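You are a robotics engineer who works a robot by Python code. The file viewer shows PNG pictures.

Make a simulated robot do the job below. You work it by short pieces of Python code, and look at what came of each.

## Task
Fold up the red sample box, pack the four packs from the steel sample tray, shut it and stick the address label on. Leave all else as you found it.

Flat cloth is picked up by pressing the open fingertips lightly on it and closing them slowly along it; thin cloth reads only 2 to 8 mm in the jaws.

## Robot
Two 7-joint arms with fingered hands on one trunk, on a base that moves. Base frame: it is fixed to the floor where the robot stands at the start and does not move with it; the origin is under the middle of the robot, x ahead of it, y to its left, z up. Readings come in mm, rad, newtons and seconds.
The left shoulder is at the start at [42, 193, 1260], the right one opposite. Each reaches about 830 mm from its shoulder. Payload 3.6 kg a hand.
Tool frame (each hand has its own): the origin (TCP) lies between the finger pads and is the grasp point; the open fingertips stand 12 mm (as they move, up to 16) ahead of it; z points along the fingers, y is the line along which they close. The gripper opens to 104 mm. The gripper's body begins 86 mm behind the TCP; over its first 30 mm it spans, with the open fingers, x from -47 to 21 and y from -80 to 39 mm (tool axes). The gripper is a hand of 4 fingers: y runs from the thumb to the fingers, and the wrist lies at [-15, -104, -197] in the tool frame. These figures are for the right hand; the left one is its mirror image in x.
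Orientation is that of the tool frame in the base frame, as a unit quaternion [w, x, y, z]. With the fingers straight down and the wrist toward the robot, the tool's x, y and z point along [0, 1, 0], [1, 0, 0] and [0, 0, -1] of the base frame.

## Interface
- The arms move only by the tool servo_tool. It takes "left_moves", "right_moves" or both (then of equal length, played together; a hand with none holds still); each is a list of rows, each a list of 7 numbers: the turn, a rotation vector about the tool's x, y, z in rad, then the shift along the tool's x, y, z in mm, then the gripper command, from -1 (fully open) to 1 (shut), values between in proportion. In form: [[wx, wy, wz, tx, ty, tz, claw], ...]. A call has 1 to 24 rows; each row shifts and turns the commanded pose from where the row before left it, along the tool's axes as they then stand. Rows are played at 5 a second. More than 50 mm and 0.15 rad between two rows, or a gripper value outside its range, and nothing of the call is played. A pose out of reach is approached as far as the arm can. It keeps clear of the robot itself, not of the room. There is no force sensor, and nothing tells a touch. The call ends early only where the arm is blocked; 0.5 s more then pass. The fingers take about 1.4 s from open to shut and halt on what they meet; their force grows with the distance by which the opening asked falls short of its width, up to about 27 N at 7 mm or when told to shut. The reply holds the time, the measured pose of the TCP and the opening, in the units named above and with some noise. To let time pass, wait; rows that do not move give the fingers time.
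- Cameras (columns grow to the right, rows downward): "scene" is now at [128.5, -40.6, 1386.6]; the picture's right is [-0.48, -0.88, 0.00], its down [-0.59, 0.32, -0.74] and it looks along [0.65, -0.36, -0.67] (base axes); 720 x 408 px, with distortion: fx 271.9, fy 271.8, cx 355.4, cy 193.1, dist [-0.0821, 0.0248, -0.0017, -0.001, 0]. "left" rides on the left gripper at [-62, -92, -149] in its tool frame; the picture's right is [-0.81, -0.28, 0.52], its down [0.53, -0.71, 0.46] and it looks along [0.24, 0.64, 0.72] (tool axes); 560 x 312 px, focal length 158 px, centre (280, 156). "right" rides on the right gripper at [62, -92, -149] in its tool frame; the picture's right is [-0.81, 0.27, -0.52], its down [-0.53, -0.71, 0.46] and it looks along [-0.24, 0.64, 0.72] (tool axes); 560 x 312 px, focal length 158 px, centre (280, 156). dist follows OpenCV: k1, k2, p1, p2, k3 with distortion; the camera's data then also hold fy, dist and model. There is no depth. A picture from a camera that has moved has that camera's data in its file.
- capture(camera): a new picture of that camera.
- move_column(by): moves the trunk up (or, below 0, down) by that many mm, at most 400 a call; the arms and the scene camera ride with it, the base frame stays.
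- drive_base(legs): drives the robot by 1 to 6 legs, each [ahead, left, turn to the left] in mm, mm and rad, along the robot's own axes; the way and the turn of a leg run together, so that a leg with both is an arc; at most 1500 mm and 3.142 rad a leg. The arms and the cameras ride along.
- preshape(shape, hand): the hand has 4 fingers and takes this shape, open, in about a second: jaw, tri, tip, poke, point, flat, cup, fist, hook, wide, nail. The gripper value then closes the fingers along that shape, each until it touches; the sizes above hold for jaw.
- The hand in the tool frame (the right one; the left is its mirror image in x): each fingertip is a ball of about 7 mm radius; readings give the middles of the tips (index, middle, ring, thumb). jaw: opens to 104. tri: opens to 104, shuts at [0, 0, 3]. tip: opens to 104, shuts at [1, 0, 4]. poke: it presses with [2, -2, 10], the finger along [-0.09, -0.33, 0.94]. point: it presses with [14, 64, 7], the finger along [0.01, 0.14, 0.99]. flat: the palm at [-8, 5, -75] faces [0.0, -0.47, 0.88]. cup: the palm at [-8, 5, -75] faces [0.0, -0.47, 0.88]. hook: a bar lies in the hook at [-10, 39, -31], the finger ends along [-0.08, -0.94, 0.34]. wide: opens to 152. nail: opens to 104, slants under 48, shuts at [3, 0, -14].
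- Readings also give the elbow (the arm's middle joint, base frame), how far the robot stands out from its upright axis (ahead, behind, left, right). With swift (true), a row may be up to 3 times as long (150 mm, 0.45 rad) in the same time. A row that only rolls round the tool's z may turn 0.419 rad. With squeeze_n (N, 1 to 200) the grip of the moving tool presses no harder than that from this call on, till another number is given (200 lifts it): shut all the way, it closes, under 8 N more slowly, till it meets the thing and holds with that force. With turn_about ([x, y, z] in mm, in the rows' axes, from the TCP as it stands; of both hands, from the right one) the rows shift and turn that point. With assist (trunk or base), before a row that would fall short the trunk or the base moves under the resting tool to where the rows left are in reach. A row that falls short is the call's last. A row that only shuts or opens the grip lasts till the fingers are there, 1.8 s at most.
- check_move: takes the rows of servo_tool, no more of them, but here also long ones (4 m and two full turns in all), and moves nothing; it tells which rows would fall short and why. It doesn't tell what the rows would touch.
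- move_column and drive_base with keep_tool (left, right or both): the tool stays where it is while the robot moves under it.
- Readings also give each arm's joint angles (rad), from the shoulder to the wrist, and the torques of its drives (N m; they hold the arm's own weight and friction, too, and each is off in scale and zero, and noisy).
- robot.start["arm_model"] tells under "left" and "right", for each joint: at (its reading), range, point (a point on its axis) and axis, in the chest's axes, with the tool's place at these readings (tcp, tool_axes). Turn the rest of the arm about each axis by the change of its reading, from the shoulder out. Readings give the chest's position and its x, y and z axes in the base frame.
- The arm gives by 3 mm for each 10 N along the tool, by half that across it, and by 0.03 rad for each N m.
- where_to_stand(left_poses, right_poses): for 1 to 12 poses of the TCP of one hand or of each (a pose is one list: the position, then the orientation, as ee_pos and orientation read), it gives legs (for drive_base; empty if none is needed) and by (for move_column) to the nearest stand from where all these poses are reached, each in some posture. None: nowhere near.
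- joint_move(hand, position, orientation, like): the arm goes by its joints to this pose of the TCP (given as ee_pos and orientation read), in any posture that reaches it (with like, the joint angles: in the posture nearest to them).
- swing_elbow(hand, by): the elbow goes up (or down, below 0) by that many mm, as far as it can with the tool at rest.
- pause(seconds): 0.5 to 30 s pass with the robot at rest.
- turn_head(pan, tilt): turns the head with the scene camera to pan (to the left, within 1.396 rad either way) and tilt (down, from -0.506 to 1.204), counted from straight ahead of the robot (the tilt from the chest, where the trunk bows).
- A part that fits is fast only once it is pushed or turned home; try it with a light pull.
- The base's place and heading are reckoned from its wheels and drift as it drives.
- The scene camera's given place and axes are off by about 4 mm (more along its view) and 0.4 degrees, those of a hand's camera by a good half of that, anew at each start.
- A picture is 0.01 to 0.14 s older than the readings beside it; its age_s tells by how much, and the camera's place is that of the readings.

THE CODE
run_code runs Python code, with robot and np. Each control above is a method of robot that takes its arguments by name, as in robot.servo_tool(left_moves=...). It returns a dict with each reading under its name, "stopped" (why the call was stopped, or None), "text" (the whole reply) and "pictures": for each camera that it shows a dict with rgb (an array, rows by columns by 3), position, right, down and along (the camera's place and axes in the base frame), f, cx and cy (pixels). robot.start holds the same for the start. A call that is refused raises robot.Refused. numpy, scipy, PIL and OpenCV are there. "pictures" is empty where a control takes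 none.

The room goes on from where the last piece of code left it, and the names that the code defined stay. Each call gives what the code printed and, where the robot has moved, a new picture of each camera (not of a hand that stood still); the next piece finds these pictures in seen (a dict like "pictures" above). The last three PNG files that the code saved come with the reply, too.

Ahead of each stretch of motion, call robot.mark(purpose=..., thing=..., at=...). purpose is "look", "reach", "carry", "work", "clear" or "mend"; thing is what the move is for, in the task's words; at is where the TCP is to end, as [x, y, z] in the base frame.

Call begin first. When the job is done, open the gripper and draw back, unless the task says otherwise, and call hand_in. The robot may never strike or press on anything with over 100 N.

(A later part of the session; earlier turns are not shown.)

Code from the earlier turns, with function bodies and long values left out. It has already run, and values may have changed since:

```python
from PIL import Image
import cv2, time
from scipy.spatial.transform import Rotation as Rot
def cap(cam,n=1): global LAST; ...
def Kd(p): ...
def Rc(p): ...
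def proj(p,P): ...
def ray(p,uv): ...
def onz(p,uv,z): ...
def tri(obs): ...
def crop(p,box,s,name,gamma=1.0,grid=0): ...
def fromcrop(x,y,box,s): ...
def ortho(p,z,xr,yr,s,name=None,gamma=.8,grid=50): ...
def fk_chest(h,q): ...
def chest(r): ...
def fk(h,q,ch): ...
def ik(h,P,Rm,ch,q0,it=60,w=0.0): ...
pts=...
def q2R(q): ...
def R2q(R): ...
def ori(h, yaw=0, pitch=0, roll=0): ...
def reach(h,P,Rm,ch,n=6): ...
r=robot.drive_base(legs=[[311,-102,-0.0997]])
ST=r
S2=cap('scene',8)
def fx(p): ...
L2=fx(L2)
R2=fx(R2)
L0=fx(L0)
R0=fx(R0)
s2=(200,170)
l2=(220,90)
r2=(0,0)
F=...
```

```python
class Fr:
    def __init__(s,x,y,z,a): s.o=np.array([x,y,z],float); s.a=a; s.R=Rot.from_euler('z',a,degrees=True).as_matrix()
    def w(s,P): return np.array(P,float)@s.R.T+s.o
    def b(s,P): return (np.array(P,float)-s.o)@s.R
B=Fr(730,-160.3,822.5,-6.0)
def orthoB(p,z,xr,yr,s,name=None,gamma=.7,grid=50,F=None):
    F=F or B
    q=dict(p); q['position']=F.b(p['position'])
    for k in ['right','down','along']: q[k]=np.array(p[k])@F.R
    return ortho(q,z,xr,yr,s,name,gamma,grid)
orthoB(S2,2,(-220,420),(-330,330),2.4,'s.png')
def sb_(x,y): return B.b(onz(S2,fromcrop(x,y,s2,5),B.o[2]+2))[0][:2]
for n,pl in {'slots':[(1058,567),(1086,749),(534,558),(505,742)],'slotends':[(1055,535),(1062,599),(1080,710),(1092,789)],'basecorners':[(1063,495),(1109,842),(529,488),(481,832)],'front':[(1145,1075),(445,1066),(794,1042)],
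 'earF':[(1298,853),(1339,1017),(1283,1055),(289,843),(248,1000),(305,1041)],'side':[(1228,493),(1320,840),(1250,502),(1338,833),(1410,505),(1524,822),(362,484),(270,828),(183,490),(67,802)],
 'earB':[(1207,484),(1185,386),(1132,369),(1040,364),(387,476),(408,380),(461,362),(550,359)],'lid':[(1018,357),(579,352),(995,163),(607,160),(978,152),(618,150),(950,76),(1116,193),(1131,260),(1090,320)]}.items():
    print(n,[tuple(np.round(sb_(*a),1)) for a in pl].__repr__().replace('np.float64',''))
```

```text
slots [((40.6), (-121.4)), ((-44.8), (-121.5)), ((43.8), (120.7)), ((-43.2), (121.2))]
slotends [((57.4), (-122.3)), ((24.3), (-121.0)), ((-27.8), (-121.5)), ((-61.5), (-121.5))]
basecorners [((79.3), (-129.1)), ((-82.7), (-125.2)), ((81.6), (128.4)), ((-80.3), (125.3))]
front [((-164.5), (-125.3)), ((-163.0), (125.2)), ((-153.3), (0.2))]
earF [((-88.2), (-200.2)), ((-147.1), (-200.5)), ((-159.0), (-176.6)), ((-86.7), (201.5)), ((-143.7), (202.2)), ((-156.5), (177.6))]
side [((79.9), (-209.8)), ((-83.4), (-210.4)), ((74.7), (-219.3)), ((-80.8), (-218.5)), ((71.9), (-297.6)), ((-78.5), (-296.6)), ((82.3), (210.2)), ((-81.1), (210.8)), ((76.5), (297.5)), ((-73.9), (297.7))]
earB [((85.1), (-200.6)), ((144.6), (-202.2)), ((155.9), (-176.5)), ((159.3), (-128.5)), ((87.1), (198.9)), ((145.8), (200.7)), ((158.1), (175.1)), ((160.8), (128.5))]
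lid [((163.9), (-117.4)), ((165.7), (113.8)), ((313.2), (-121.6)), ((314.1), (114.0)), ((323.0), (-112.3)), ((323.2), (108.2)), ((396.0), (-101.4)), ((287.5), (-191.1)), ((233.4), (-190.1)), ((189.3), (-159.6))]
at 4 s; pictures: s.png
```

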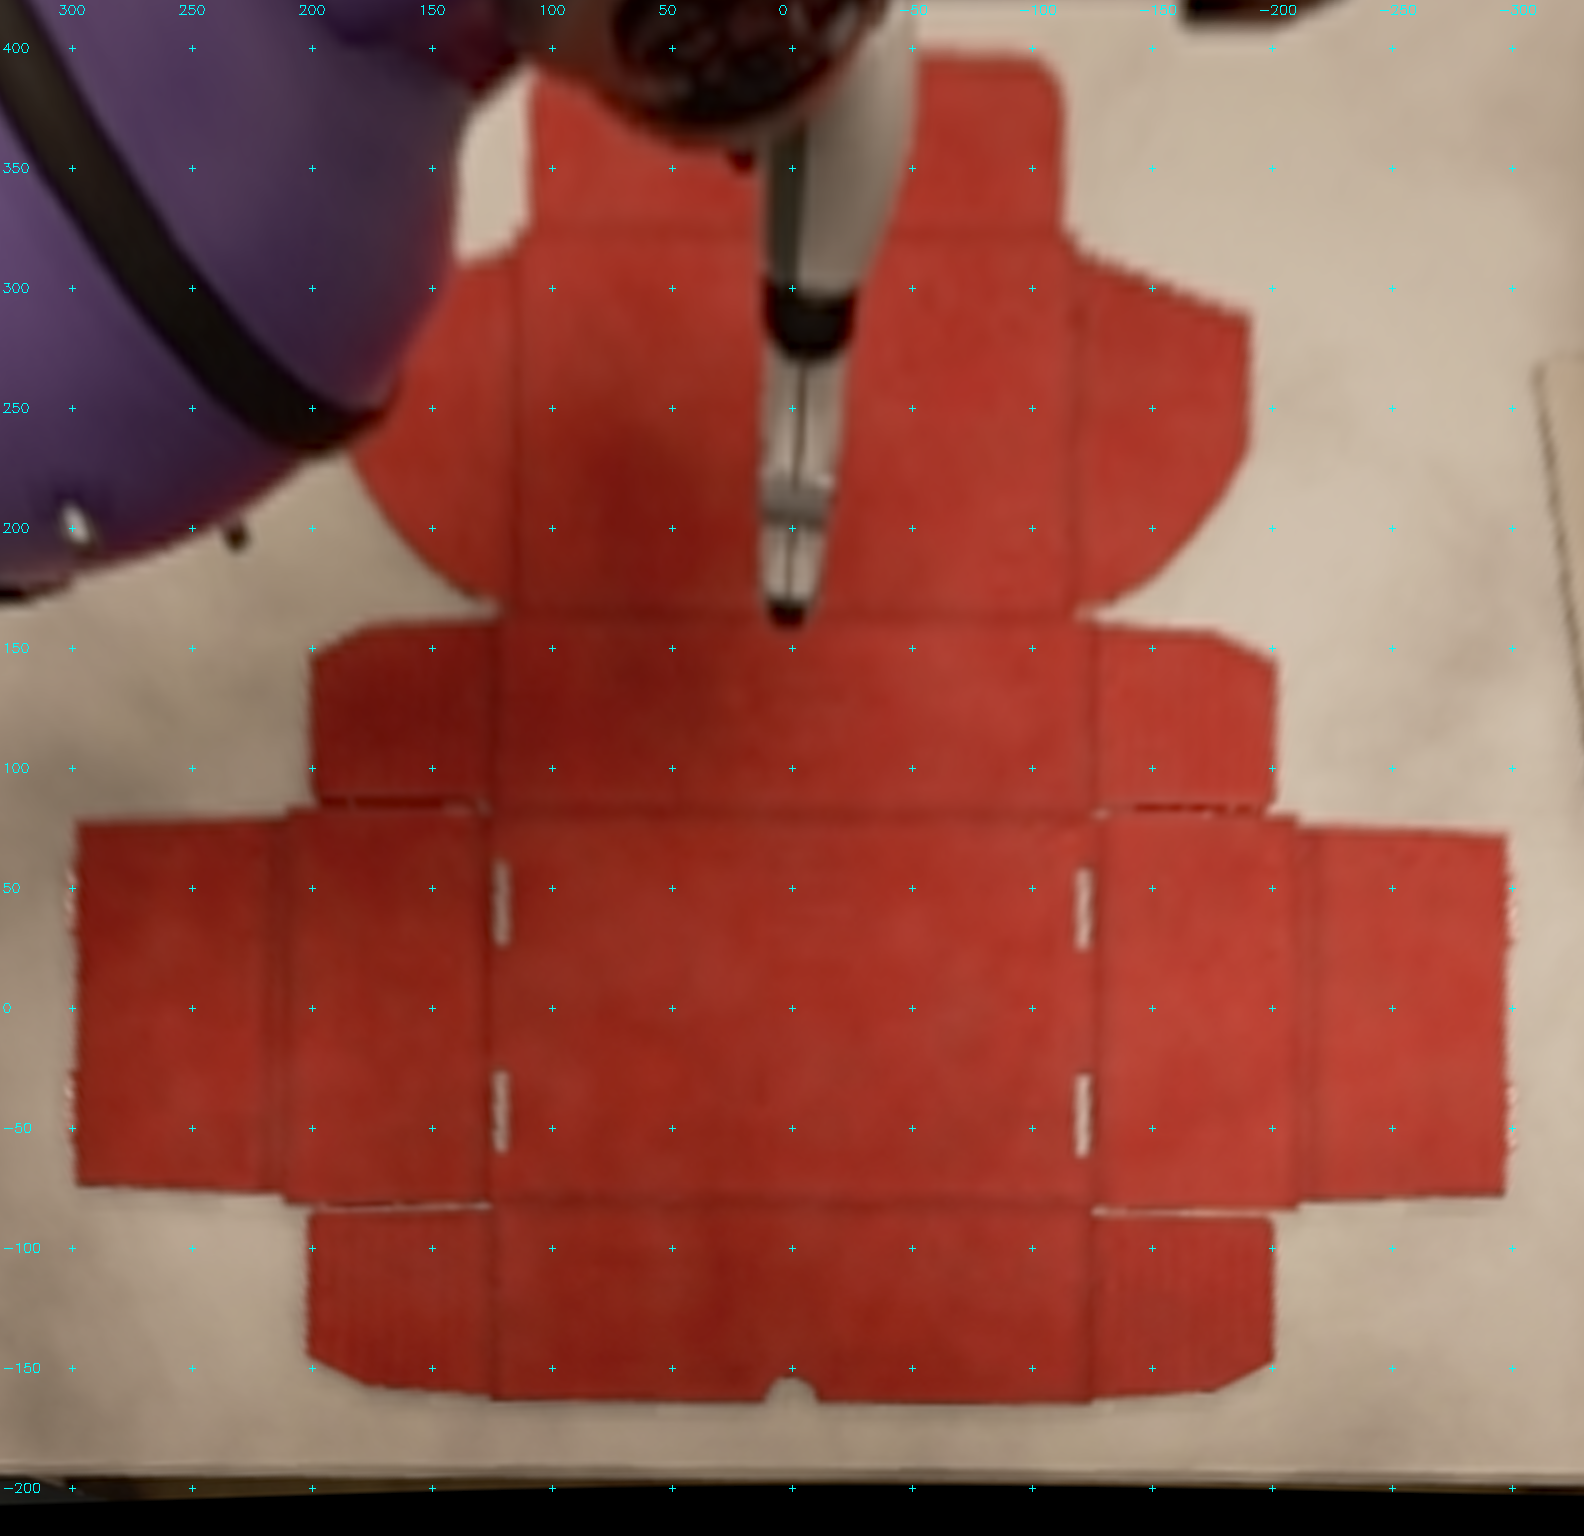

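```python
B=Fr(729.6,-160.2,822.5,-6.45)
HS={'l':'left','r':'right'}
CMD={}
def meas(h,r=None):
    r=r or ST; return np.array(r[h+'_ee_pos'],float),q2R(r[h+'_orientation'])
def sync(h,claw=None):
    p,R=meas(h); CMD[h]=[p,R,CMD[h][2] if claw is None else claw]
sync('left',-1);sync('right',-1)
def O(yaw=0,pitch=0,roll=0): return ori('r',yaw,pitch,roll)
def cl(op,full=104.): return float(np.clip(1-2*op/full,-1,1))
class Path:
    def __init__(s,h):
        s.h=h; s.p=B.b(CMD[h][0]); s.R=B.R.T@CMD[h][1]; s.c=CMD[h][2]; s.k=[]
    def to(s,p=None,R=None,c=None,n=None,step=40,rot=.13,at=None,ease=False):
        R1=s.R if R is None else R; c1=s.c if c is None else c
        at=np.zeros(3) if at is None else np.array(at,float)
        a0=s.p+s.R@at; a1=a0 if p is None else np.array(p,float)
        w=Rot.from_matrix(s.R.T@R1).as_rotvec(); p1=a1-R1@at
        if n is None: n=max(1,int(np.ceil(max(np.linalg.norm(p1-s.p)/step,np.linalg.norm(w)/rot)*(1.2 if ease else 1)-1e-6)))
        R0=s.R;c0=s.c
        for i in range(1,n+1):
            f=i/n
            if ease: f=f-0.3*np.sin(2*np.pi*f)/(2*np.pi)
            Ri=R0@Rot.from_rotvec(w*f).as_matrix()
            s.k.append((a0+(a1-a0)*f-Ri@at,Ri,c0+(c1-c0)*f))
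        s.p,s.R,s.c=s.k[-1]; return s
    def by(s,d,**k): return s.to(s.p+np.array(d,float),**k)
    def wait(s,n):
        s.k+= [(s.p,s.R,s.c)]*n; return s
    def padto(s,n): return s.wait(max(0,n-len(s.k)))
    def smooth(s,it=2,i0=0,i1=None):
        P=np.array([B.b(CMD[s.h][0])]+[k[0] for k in s.k]); i1=len(P)-1 if i1 is None else i1
        for _ in range(it): P[i0+1:i1]=.25*P[i0:i1-1]+.5*P[i0+1:i1]+.25*P[i0+2:i1+1]
        s.k=[(P[i+1],k[1],k[2]) for i,k in enumerate(s.k)]; return s
    def rows(s,i0=0,i1=None):
        p,R,_=CMD[s.h]; out=[]
        for pb,Rb,c in s.k[i0:i1]:
            pw=B.w(pb);Rw=B.R@Rb
            out.append([float(x) for x in np.r_[Rot.from_matrix(R.T@Rw).as_rotvec(),R.T@(pw-p),np.clip(c,-1,1)]]); p,R=pw,Rw
        return out
def tips(h,r=None):
    r=r or ST; p,R=meas(h,r); return B.b(np.array(r[h+'_fingertips'])@R.T+p)
def rep(hs=('left','right')):
    print('t',ST['time'],'stopped',ST['stopped'],'chest',ST['chest position'])
    for h in hs:
        p,R=meas(h)
        print(h,'tcp',B.b(p),'err',(p-CMD[h][0])@B.R,'rot',np.degrees(Rot.from_matrix(R@CMD[h][1].T).as_rotvec()@B.R),'op',ST[h+'_opening'],ST[h+'_shape'])
        print('   tips',tips(h).round(1).tolist(),'\n   local',ST[h+'_fingertips'],'\n   q',ST[h+'_joint angles'],'tq',ST[h+'_joint torques'],'elbow',B.b(ST[h+'_elbow']).round())
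def chk(*ps):
    n=max(len(p.k) for p in ps)
    for p in ps: p.padto(n)
    if n<=24: kw={p.h+'_moves':p.rows() for p in ps}
    else:
        idx=np.unique(np.round(np.linspace(0,n-1,24)).astype(int)); kw={}
        for p in ps:
            k=p.k; p.k=[k[i] for i in idx]; kw[p.h+'_moves']=p.rows(); p.k=k
    t=robot.check_move(**kw)['text']; print('check',n,':',t); return t
LOG=[]
def run(*ps,quiet=False,**kw):
    global ST
    n=max(len(p.k) for p in ps)
    for p in ps:
        p.padto(n); a=np.array(p.rows())
        lim=3 if kw.get('swift') else 1
        assert np.linalg.norm(a[:,3:6],axis=1).max()<=50*lim and np.linalg.norm(a[:,:3],axis=1).max()<=.15*lim,('row too long',np.linalg.norm(a[:,3:6],axis=1).max(),np.linalg.norm(a[:,:3],axis=1).max())
    m=int(np.ceil(n/24)); cuts=np.round(np.linspace(0,n,m+1)).astype(int)
    for i0,i1 in zip(cuts[:-1],cuts[1:]):
        ST=robot.servo_tool(**{p.h+'_moves':p.rows(i0,i1) for p in ps},**kw)
        for p in ps:
            pb,Rb,c=p.k[i1-1]; CMD[p.h]=[B.w(pb),B.R@Rb,c]
        LOG.append({k:v for k,v in ST.items() if k!='pictures'})
        if ST['stopped']:
            print('STOPPED',ST['text']); rep(); return False
    if not quiet: rep([p.h for p in ps])
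    return True
def mark(purpose,thing,path):
    robot.mark(purpose=purpose,thing=thing,at=[float(x) for x in B.w(path.p if isinstance(path,Path) else path).round()])
rep()
pl=Path('left').to((15,65,35),O(-70,0),1,n=14,ease=True)
pr=Path('right').to((-165,-70,60),O(40,15),cl(44),n=14,ease=True)
chk(pl,pr)
```

```text
t 3.9 stopped None chest [327.3, -113.8, 1266.0]
left tcp [ 57.15   3.64 219.4 ] err [0. 0. 0.] rot [0. 0. 0.] op 103.2 jaw
   tips [[114.6, -1.4, 216.6], [115.7, 15.5, 215.0], [116.5, 32.5, 219.6], [-1.4, 2.9, 217.0]] 
   local [[-6.1, 57.3, 2.9], [10.7, 58.8, 4.5], [27.7, 59.9, -0.1], [0.4, -58.6, 2.3]] 
   q [1.489, 0.37, -1.194, 1.953, 0.637, -1.775, 1.283] tq [16.18, 0.19, 4.92, 2.02, -0.65, 0.28, 0.1] elbow [-110.  286.  333.]
right tcp [-120.91 -425.98  236.1 ] err [0. 0. 0.] rot [0. 0. 0.] op 103.5 jaw
   tips [[-63.4, -418.7, 232.8], [-61.1, -436.5, 232.8], [-61.7, -453.1, 236.2], [-179.5, -427.2, 234.0]] 
   local [[6.3, 57.6, 3.2], [-11.6, 59.6, 3.2], [-28.2, 58.7, -0.1], [-0.2, -58.6, 2.2]] 
   q [0.443, 2.471, -0.956, 2.311, 1.436, 0.098, 0.606] tq [1.76, 12.95, 2.39, -2.55, 0.01, 0.62, 0.18] elbow [-390. -406.  666.]
check 14 : right hand would fall short: row 5, 6, 7, 8, 9, 10, 11, 12, 13 (row 5: joint 4 at its end (1 is at the shoulder); short by 33.0 mm and 0.052 rad; the last pose is in reach with the trunk moved by 50.0 mm; with assist the robot looks for a place from which the rows are in reach)
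left fingertips at the last pose, as now bent (base frame): [[759.0, -155.0, 855.0], [776.0, -152.0, 854.0], [792.0, -149.0, 858.0], [737.0, -40.0, 856.0]]
right fingertips at the last pose, as now bent (base frame): [[602.0, -175.0, 895.0], [612.0, -188.0, 894.0], [621.0, -203.0, 898.0], [511.0, -242.0, 865.0]]
at 4 s; pictures: scene
```

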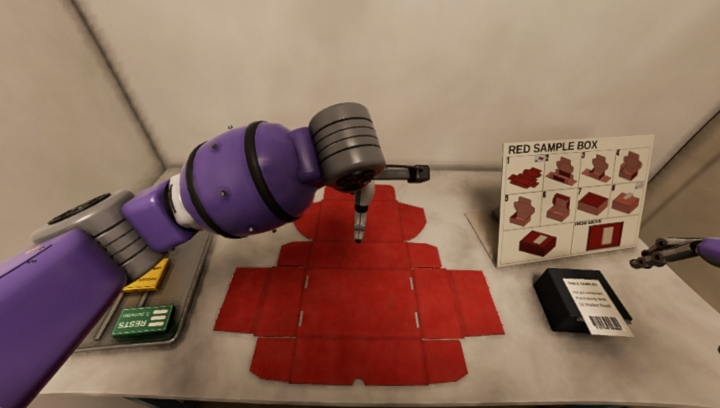

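```python
pl=Path('left').to((15,65,35),O(-70,0),1,n=14,ease=True)
pr=Path('right').to((-110,-330,130),O(15,8),cl(80),n=5).to((-125,-170,60),O(35,15),cl(60),n=5).to((-150,-55,30),O(40,20),cl(44),n=4).smooth()
chk(pl,pr)
pr.to((-145,-55,15),n=1).to((-130,-55,70),O(40,35),n=3).to((-70,-55,85),n=2).to((-30,-55,70),n=2)
chk(pl,pr)
```

```text
check 14 : every row is in reach
left fingertips at the last pose, as now bent (base frame): [[759.0, -155.0, 855.0], [776.0, -152.0, 854.0], [792.0, -149.0, 858.0], [737.0, -40.0, 856.0]]
right fingertips at the last pose, as now bent (base frame): [[617.0, -162.0, 870.0], [628.0, -176.0, 869.0], [636.0, -191.0, 873.0], [529.0, -228.0, 830.0]]
check 22 : every row is in reach
left fingertips at the last pose, as now bent (base frame): [[759.0, -155.0, 855.0], [776.0, -152.0, 854.0], [792.0, -149.0, 858.0], [737.0, -40.0, 856.0]]
right fingertips at the last pose, as now bent (base frame): [[731.0, -179.0, 924.0], [742.0, -193.0, 924.0], [749.0, -208.0, 927.0], [654.0, -238.0, 857.0]]
at 4 s; pictures: scene
```

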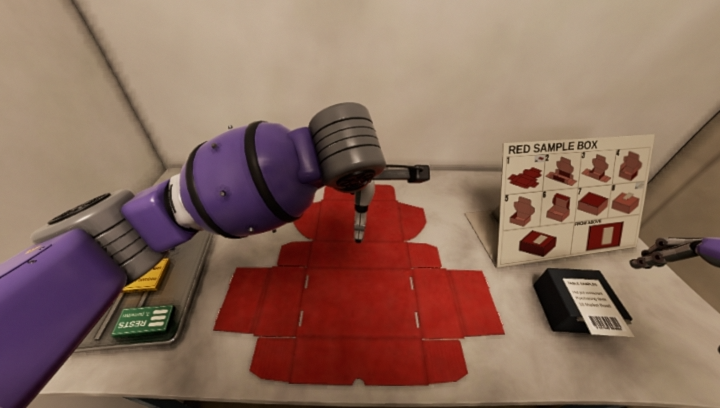

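```python
pl=Path('left').to((15,65,35),O(-70,0),1,n=14,ease=True)
pr=Path('right').to((-110,-330,135),O(15,8),cl(80),n=5).to((-125,-170,70),O(35,15),cl(60),n=5).to((-155,-60,40),O(40,20),cl(44),n=4).smooth()
mark('reach','front wall of the red sample box',pr)
ST=robot.preshape(shape='nail',hand='right'); rep(['right'])
run(pl,pr)
```

```text
t 4.8 stopped None chest [327.0, -113.7, 1266.0]
right tcp [-121.22 -425.91  236.3 ] err [-0.31  0.07  0.2 ] rot [0. 0. 0.] op 102.7 nail
   tips [[-63.5, -423.6, 234.0], [-125.2, -434.8, 278.0], [-128.4, -450.8, 285.7], [-179.8, -427.2, 234.2]] 
   local [[1.3, 57.8, 2.2], [-8.9, -4.2, -41.7], [-24.8, -7.7, -49.4], [-0.2, -58.6, 2.2]] 
   q [0.443, 2.471, -0.956, 2.311, 1.436, 0.098, 0.606] tq [1.99, 13.42, 2.11, -2.63, 0.01, 0.51, 0.14] elbow [-390. -406.  666.]
t 8.3 stopped None chest [326.8, -113.5, 1266.5]
left tcp [14.65 66.27 36.  ] err [-0.35  1.27  1.  ] rot [-0.22 -0.05  0.  ] op 0.3 jaw
   tips [[10.9, 59.3, 30.8], [26.7, 65.3, 31.6], [41.8, 69.9, 36.0], [12.8, 71.6, 32.5]] 
   local [[-5.9, 5.2, 5.2], [11.0, 5.0, 4.4], [26.7, 5.9, 0.0], [0.1, -5.7, 3.5]] 
   q [1.295, 0.745, -1.435, 1.73, 1.307, -0.749, -0.346] tq [13.94, 3.13, 5.11, 3.67, 0.21, 0.57, 0.18] elbow [-185.  391.  300.]
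right tcp [-156.32  -60.24   43.5 ] err [-1.32 -0.24  3.5 ] rot [ 0.35  0.19 -0.36] op 38.6 nail
   tips [[-143.4, -47.1, 64.9], [-166.2, -80.5, 87.4], [-160.0, -96.3, 94.2], [-178.1, -77.5, 49.0]] 
   local [[2.0, 24.6, -13.8], [-9.0, -4.2, -48.3], [-25.1, -6.8, -56.7], [0.7, -24.2, -14.7]] 
   q [1.23, 1.016, -2.124, 2.417, -0.654, -0.958, 1.599] tq [4.44, 5.11, 2.09, 6.81, -0.71, 0.05, 0.21] elbow [-243. -443.  314.]
at 8 s; pictures: scene, right, left
```

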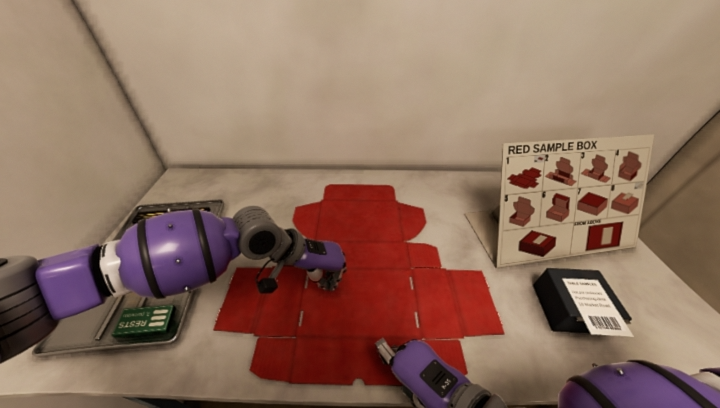

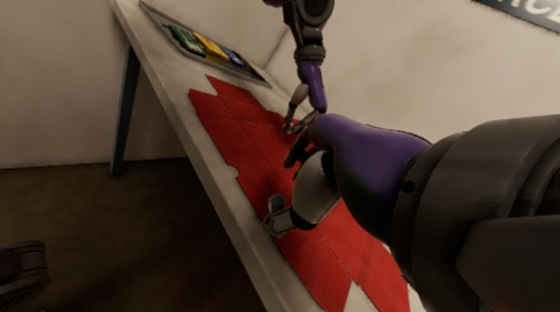

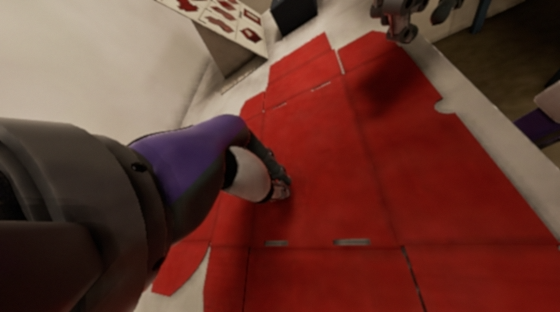

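```python
_cap=cap
def cap(c,n=3): return fx(_cap(c,n))
def snap(n=3,cams=('scene','left','right')):
    global PIC
    PIC={c:cap(c,n) for c in cams}; return PIC
def draw(p,box,s,name,polys=(),pts=(),gamma=.6,grid=20,circ=()):
    a=crop(p,box,s,None,gamma,grid)
    def px(P): return (proj(p,B.w(np.atleast_2d(P)))-np.array(box[:2])+.5)*s-.5
    for pl_,col in polys:
        pl_=np.array(pl_,float); q=np.concatenate([np.linspace(a_,b_,8) for a_,b_ in zip(pl_[:-1],pl_[1:])])
        uv=px(q); uv=uv[np.isfinite(uv).all(1)]; uv=uv[(np.abs(uv)<8000).all(1)]
        if len(uv): cv2.polylines(a,[np.round(uv*4).astype(np.int32)],False,col,1,cv2.LINE_AA,2)
    for P in pts:
        uv=px(P)[0]
        if np.isfinite(uv).all(): cv2.drawMarker(a,tuple(int(x) for x in np.round(uv)),(0,255,0),cv2.MARKER_CROSS,9,1)
    for P,rad in circ:
        d=B.b(p['position'])-P; L=np.linalg.norm(d); d/=L; e1=np.cross(d,[.3,.2,1]);e1/=np.linalg.norm(e1);e2=np.cross(d,e1)
        t=np.linspace(0,2*np.pi,30)[:,None]; uv=px(P+rad*(np.cos(t)*e1+np.sin(t)*e2))
        if np.isfinite(uv).all() and np.abs(uv).max()<8000: cv2.polylines(a,[np.round(uv*4).astype(np.int32)],False,(0,255,0),1,cv2.LINE_AA,2)
    if name: Image.fromarray(a).save(name)
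    return a
def tipc(): return [(t,7) for h in ('left','right') for t in tips(h)]
snap(6)
draw(PIC['right'],(230,70,370,260),7,'r.png',circ=tipc(),gamma=.5)
draw(PIC['left'],(340,0,480,70),10,'l.png',circ=tipc(),gamma=.5)
draw(PIC['scene'],(290,230,480,408),7,'s.png',circ=tipc(),gamma=.5)
```

```text
at 8 s; pictures: r.png, l.png, s.png
```

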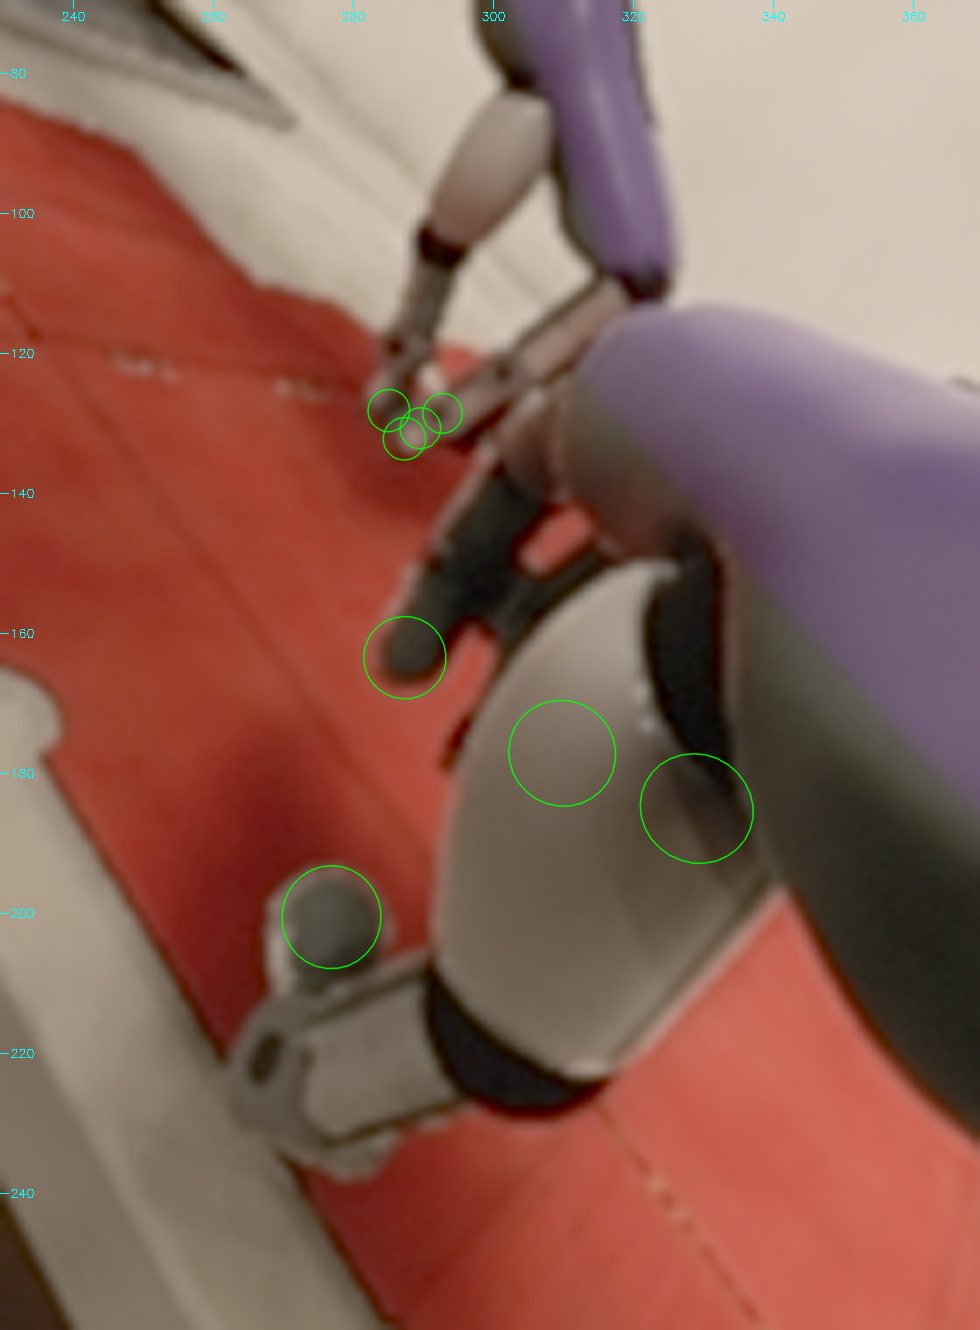

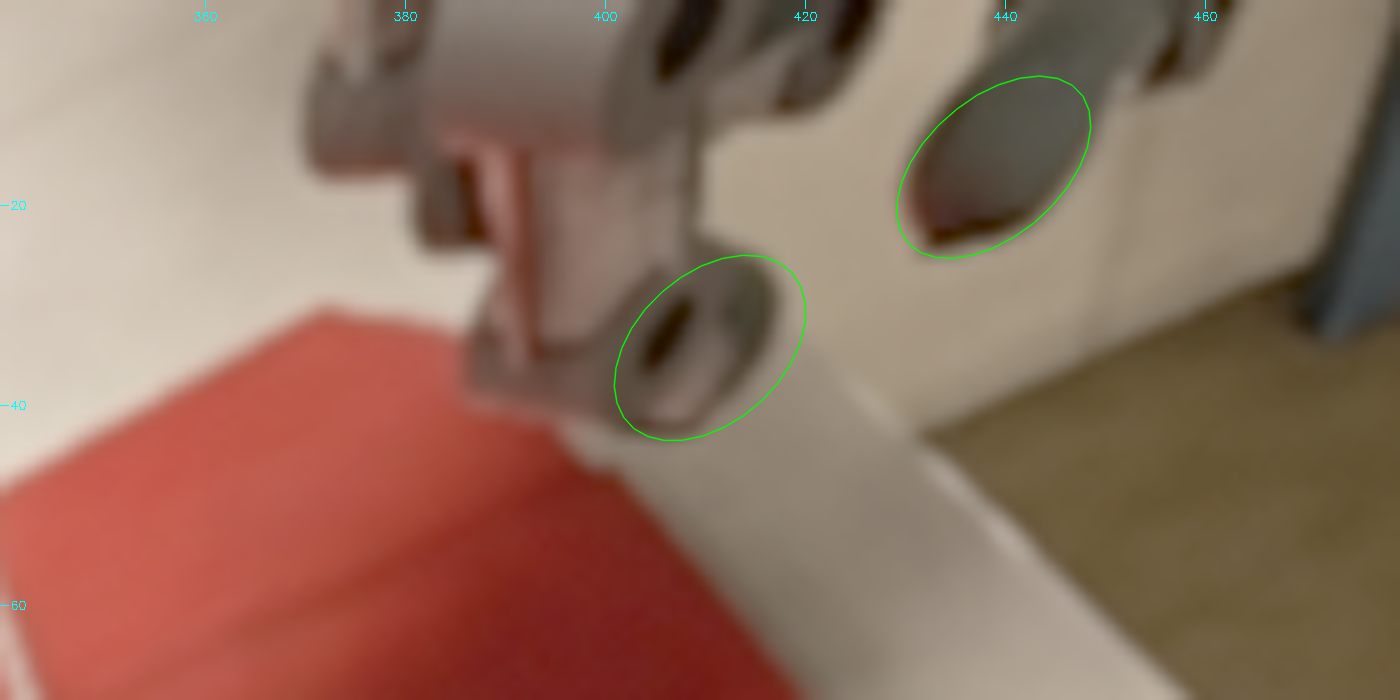

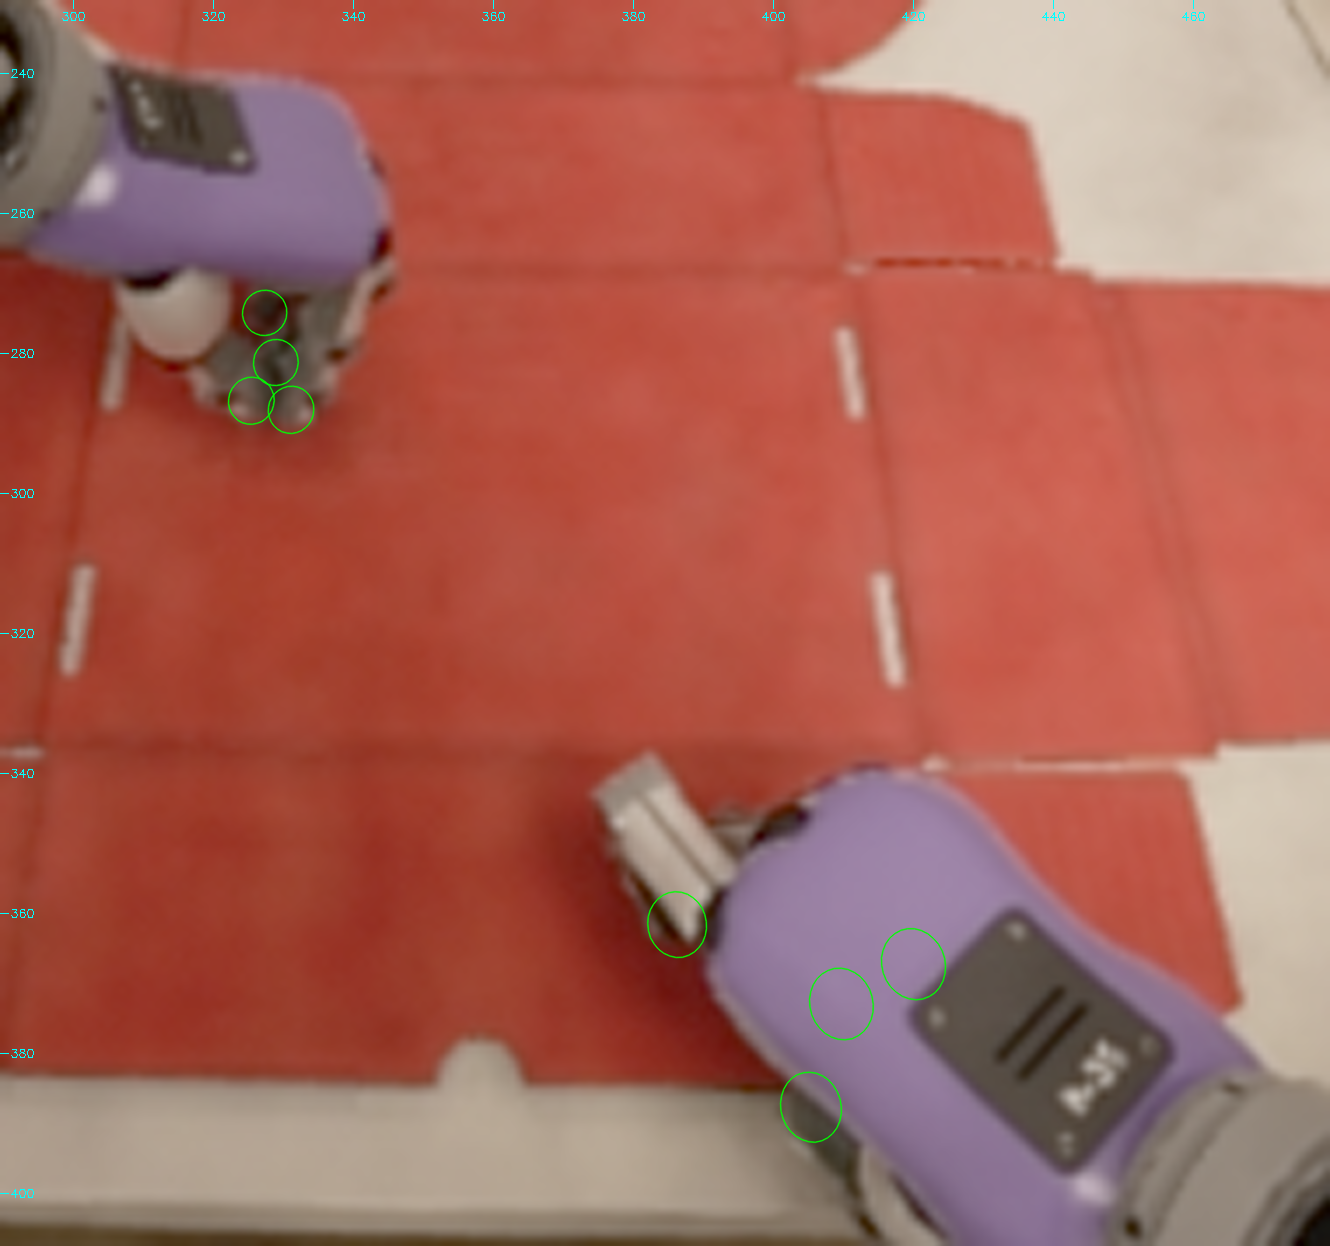

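```python
def intool(h,p,uv,x):
    P,R=meas(h); o=R.T@(p['position']-P); d=R.T@ray(p,uv)[0]; return o+d*(x-o[0])/d[0]
pr_=PIC['right']
for n,c in {'thumbIP':(265,1060),'thumbring':(440,1020),'thumbtipfront':(335,872),'idxPIP':(440,560),'idxMCP':(520,440)}.items():
    uv=fromcrop(*c,(230,70),7); print(n,[intool('right',pr_,uv,x) for x in (4,8,12)])
pl_=PIC['left']
for n,c in {'nail1':(930,242),'nail2':(1020,218),'idxjoint':(668,335),'thumbIP':(1175,60)}.items():
    uv=fromcrop(*c,(340,0),10); print(n,[intool('right',pl_,uv,x) for x in (-4,0,4,8)])
P,R=meas('right'); print('left cam in right tool',R.T@(pl_['position']-P))
draw(PIC['left'],(380,0,480,50),16,'l.png',gamma=.6,grid=10)
draw(PIC['left'],(210,110,310,220),11,'r.png',gamma=.5,grid=10)
draw(PIC['right'],(275,95,335,145),20,'s.png',gamma=.5,grid=10)
```

```text
thumbIP [array([  4.  , -46.67, -16.24]), array([  8.  , -49.95, -25.67]), array([ 12.  , -53.23, -35.11])]
thumbring [array([  4.  , -48.85, -55.33]), array([  8.  , -51.97, -61.99]), array([ 12.  , -55.1 , -68.65])]
thumbtipfront [array([  4.  , -20.17, -18.82]), array([  8.  , -25.33, -28.07]), array([ 12.  , -30.49, -37.32])]
idxPIP [array([  4.  ,  42.62, -20.09]), array([  8.  ,  33.01, -29.25]), array([ 12.  ,  23.4 , -38.41])]
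idxMCP [array([  4.  ,  61.29, -37.21]), array([  8.  ,  50.36, -45.16]), array([ 12.  ,  39.42, -53.11])]
nail1 [array([ -4.  , -27.74,  -8.15]), array([  0.  , -17.93, -10.53]), array([  4.  ,  -8.13, -12.91]), array([  8.  ,   1.68, -15.29])]
nail2 [array([ -4.  , -47.07,  -5.01]), array([ -0.  , -36.5 ,  -7.52]), array([  4.  , -25.94, -10.02]), array([  8.  , -15.37, -12.52])]
idxjoint [array([ -4.  ,  20.13, -13.92]), array([  0.  ,  28.05, -16.08]), array([  4.  ,  35.98, -18.23]), array([  8.  ,  43.9 , -20.38])]
thumbIP [array([ -4.  , -71.91, -12.42]), array([  0.  , -60.37, -14.63]), array([  4.  , -48.82, -16.85]), array([  8.  , -37.28, -19.06])]
left cam in right tool [ 97.82 221.86 -68.73]
at 8 s; pictures: l.png, r.png, s.png
```

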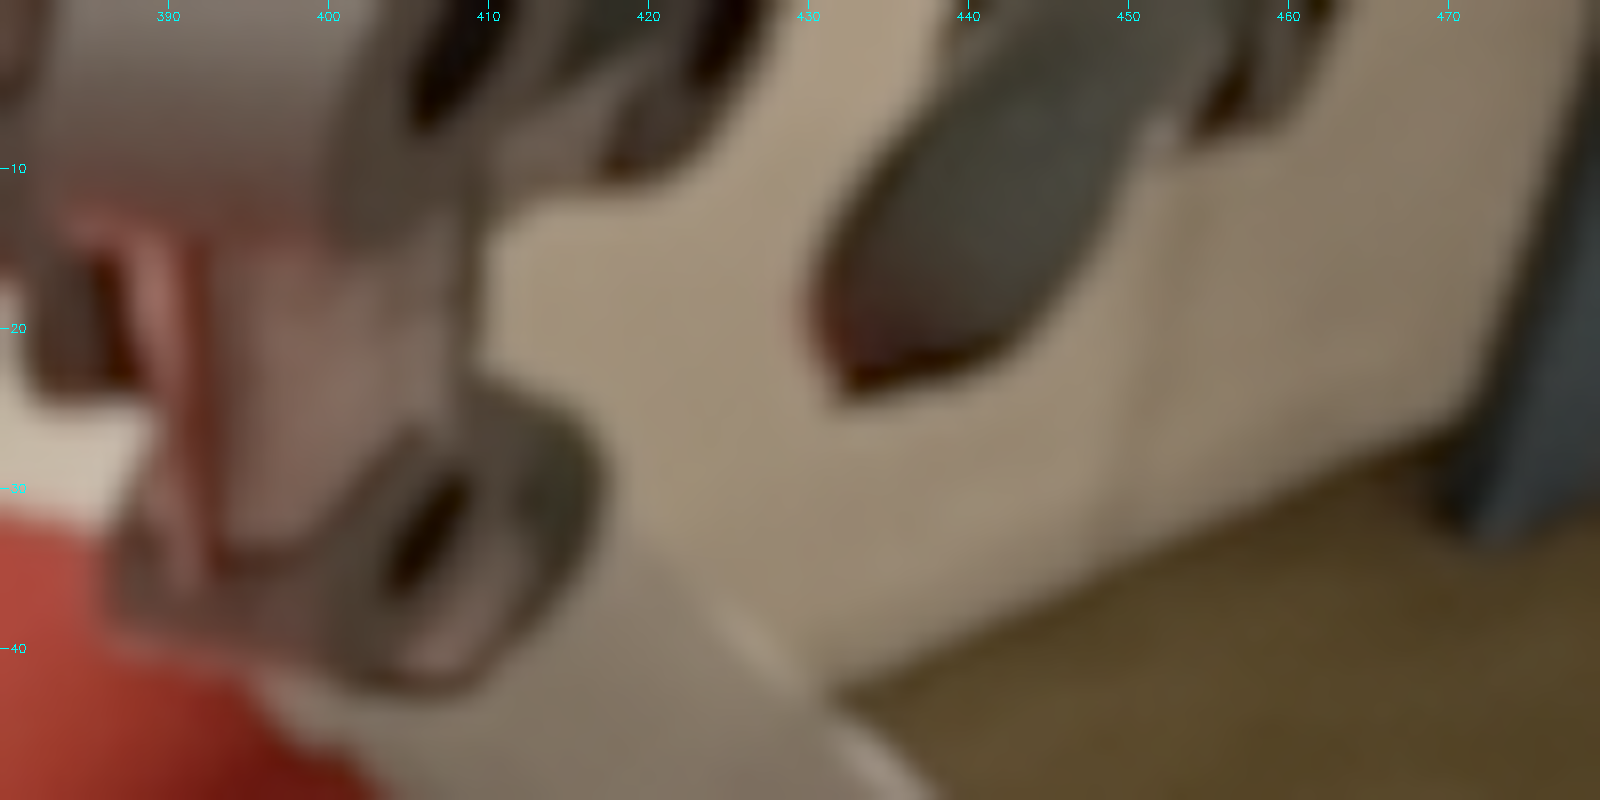

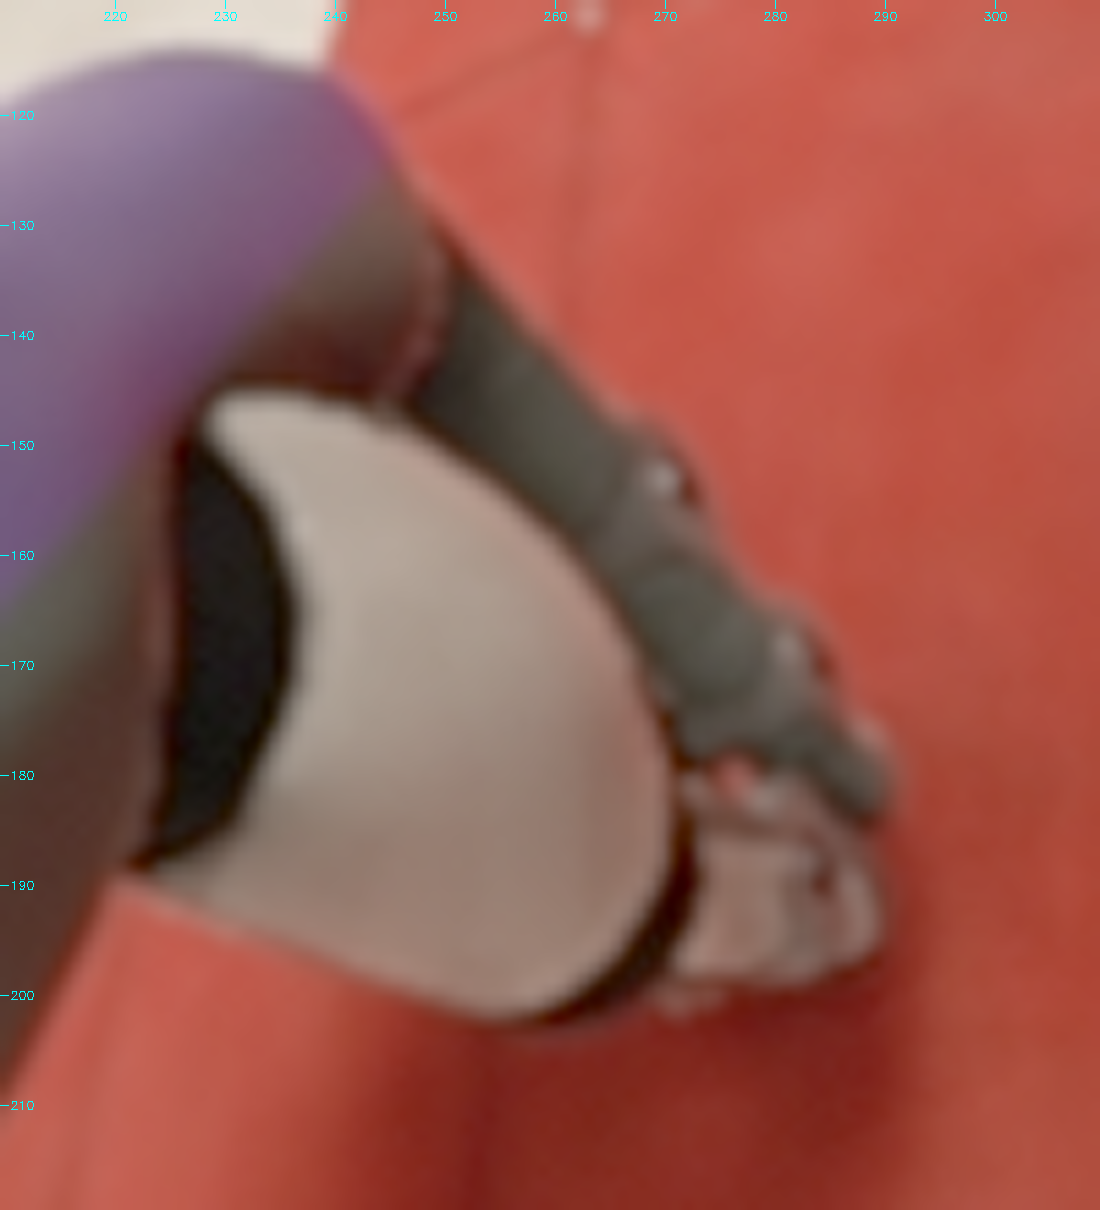

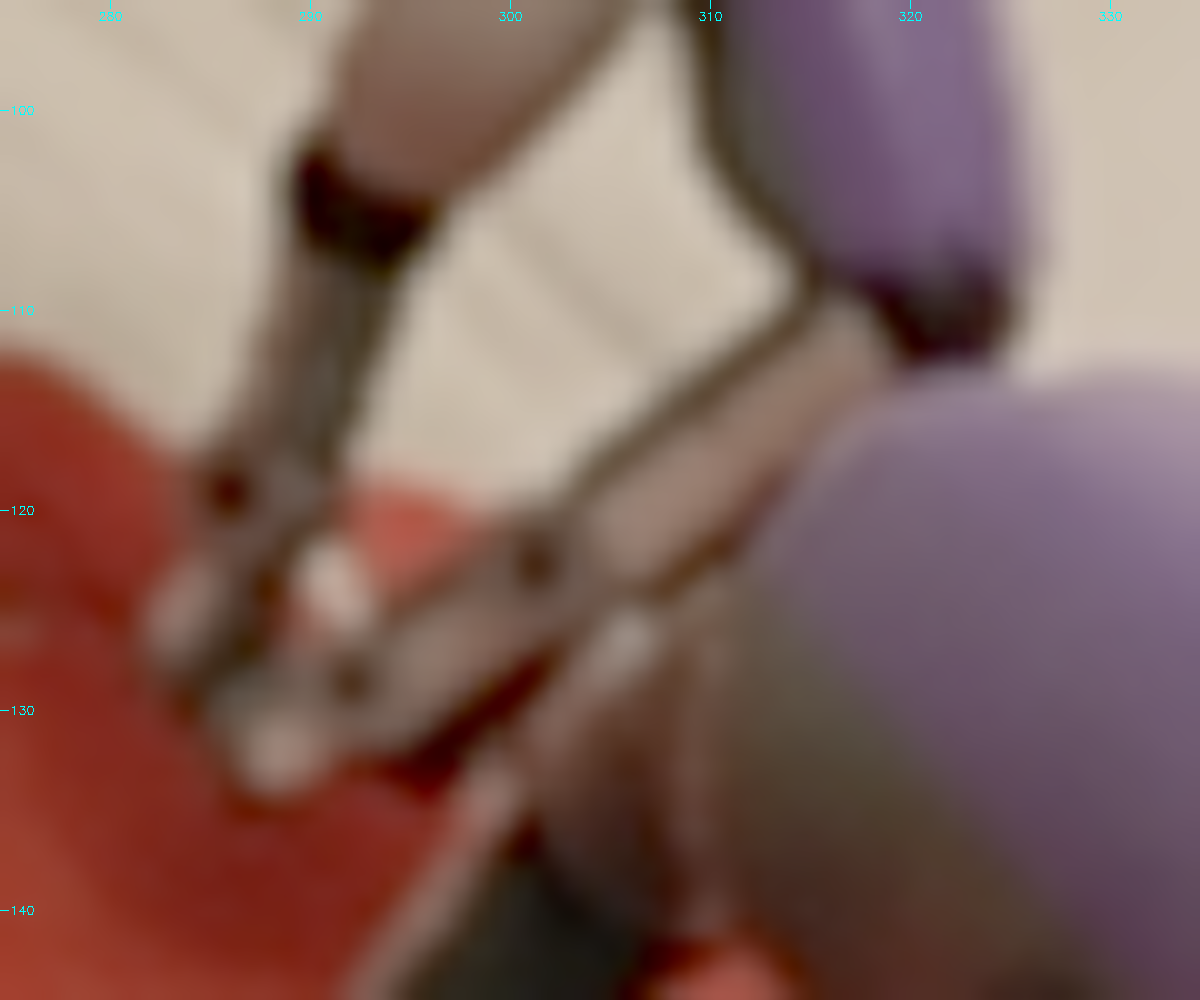

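```python
def sy(*hs):
    for h in hs or ('left','right'):
        p,R=meas(h); CMD[h][0]=p; CMD[h][1]=R
sy()
pl=Path('left').to((15,65,15),O(-70,0),n=4,ease=True)
pr=Path('right').to((-177,-75,17),O(35,9),cl(58),n=4,at=(0.5,-32,-11),ease=True)
mark('reach','front wall of the red sample box',pr)
if 'every row' in chk(pl,pr): run(pl,pr)
snap(3)
draw(PIC['right'],(230,130,340,260),9,'r.png',circ=tipc(),gamma=.5)
draw(PIC['left'],(340,0,480,70),10,'l.png',circ=tipc(),gamma=.5)
```

```text
check 4 : every row is in reach
left fingertips at the last pose, as now bent (base frame): [[747.0, -104.0, 833.0], [763.0, -101.0, 833.0], [779.0, -97.0, 837.0], [750.0, -93.0, 834.0]]
right fingertips at the last pose, as now bent (base frame): [[598.0, -186.0, 849.0], [570.0, -212.0, 876.0], [574.0, -228.0, 885.0], [549.0, -212.0, 841.0]]
t 9.6 stopped None chest [326.9, -113.5, 1266.4]
left tcp [14.55 63.54 15.1 ] err [-0.45 -1.46  0.1 ] rot [-0.11 -0.03  0.23] op 0.3 jaw
   tips [[9.4, 58.8, 11.5], [26.9, 62.4, 12.0], [41.6, 69.2, 15.1], [17.2, 60.9, 14.8]] 
   local [[-6.5, 2.6, 3.6], [11.2, 5.3, 3.1], [27.3, 4.0, 0.0], [1.6, 3.4, 0.3]] 
   q [1.258, 0.723, -1.443, 1.681, 1.295, -0.714, -0.374] tq [15.25, 3.86, 5.04, 4.11, 0.18, 0.59, 0.18] elbow [-186.  382.  292.]
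right tcp [-147.63  -55.23    7.7 ] err [ 1.78  1.06 -3.44] rot [-0.22 -0.04  0.33] op 58.2 nail
   tips [[-118.5, -35.5, 18.4], [-151.4, -68.4, 53.6], [-146.2, -84.6, 61.8], [-178.6, -76.4, 8.7]] 
   local [[-0.8, 36.4, -5.1], [-8.7, -3.5, -47.0], [-25.0, -7.3, -55.8], [0.6, -36.9, -6.8]] 
   q [1.281, 0.86, -2.098, 2.344, -0.309, -1.08, 1.525] tq [5.21, 3.43, 2.19, 6.33, -0.6, -0.07, 0.18] elbow [-205. -410.  297.]
at 10 s; pictures: scene, right, left, r.png, l.png
```

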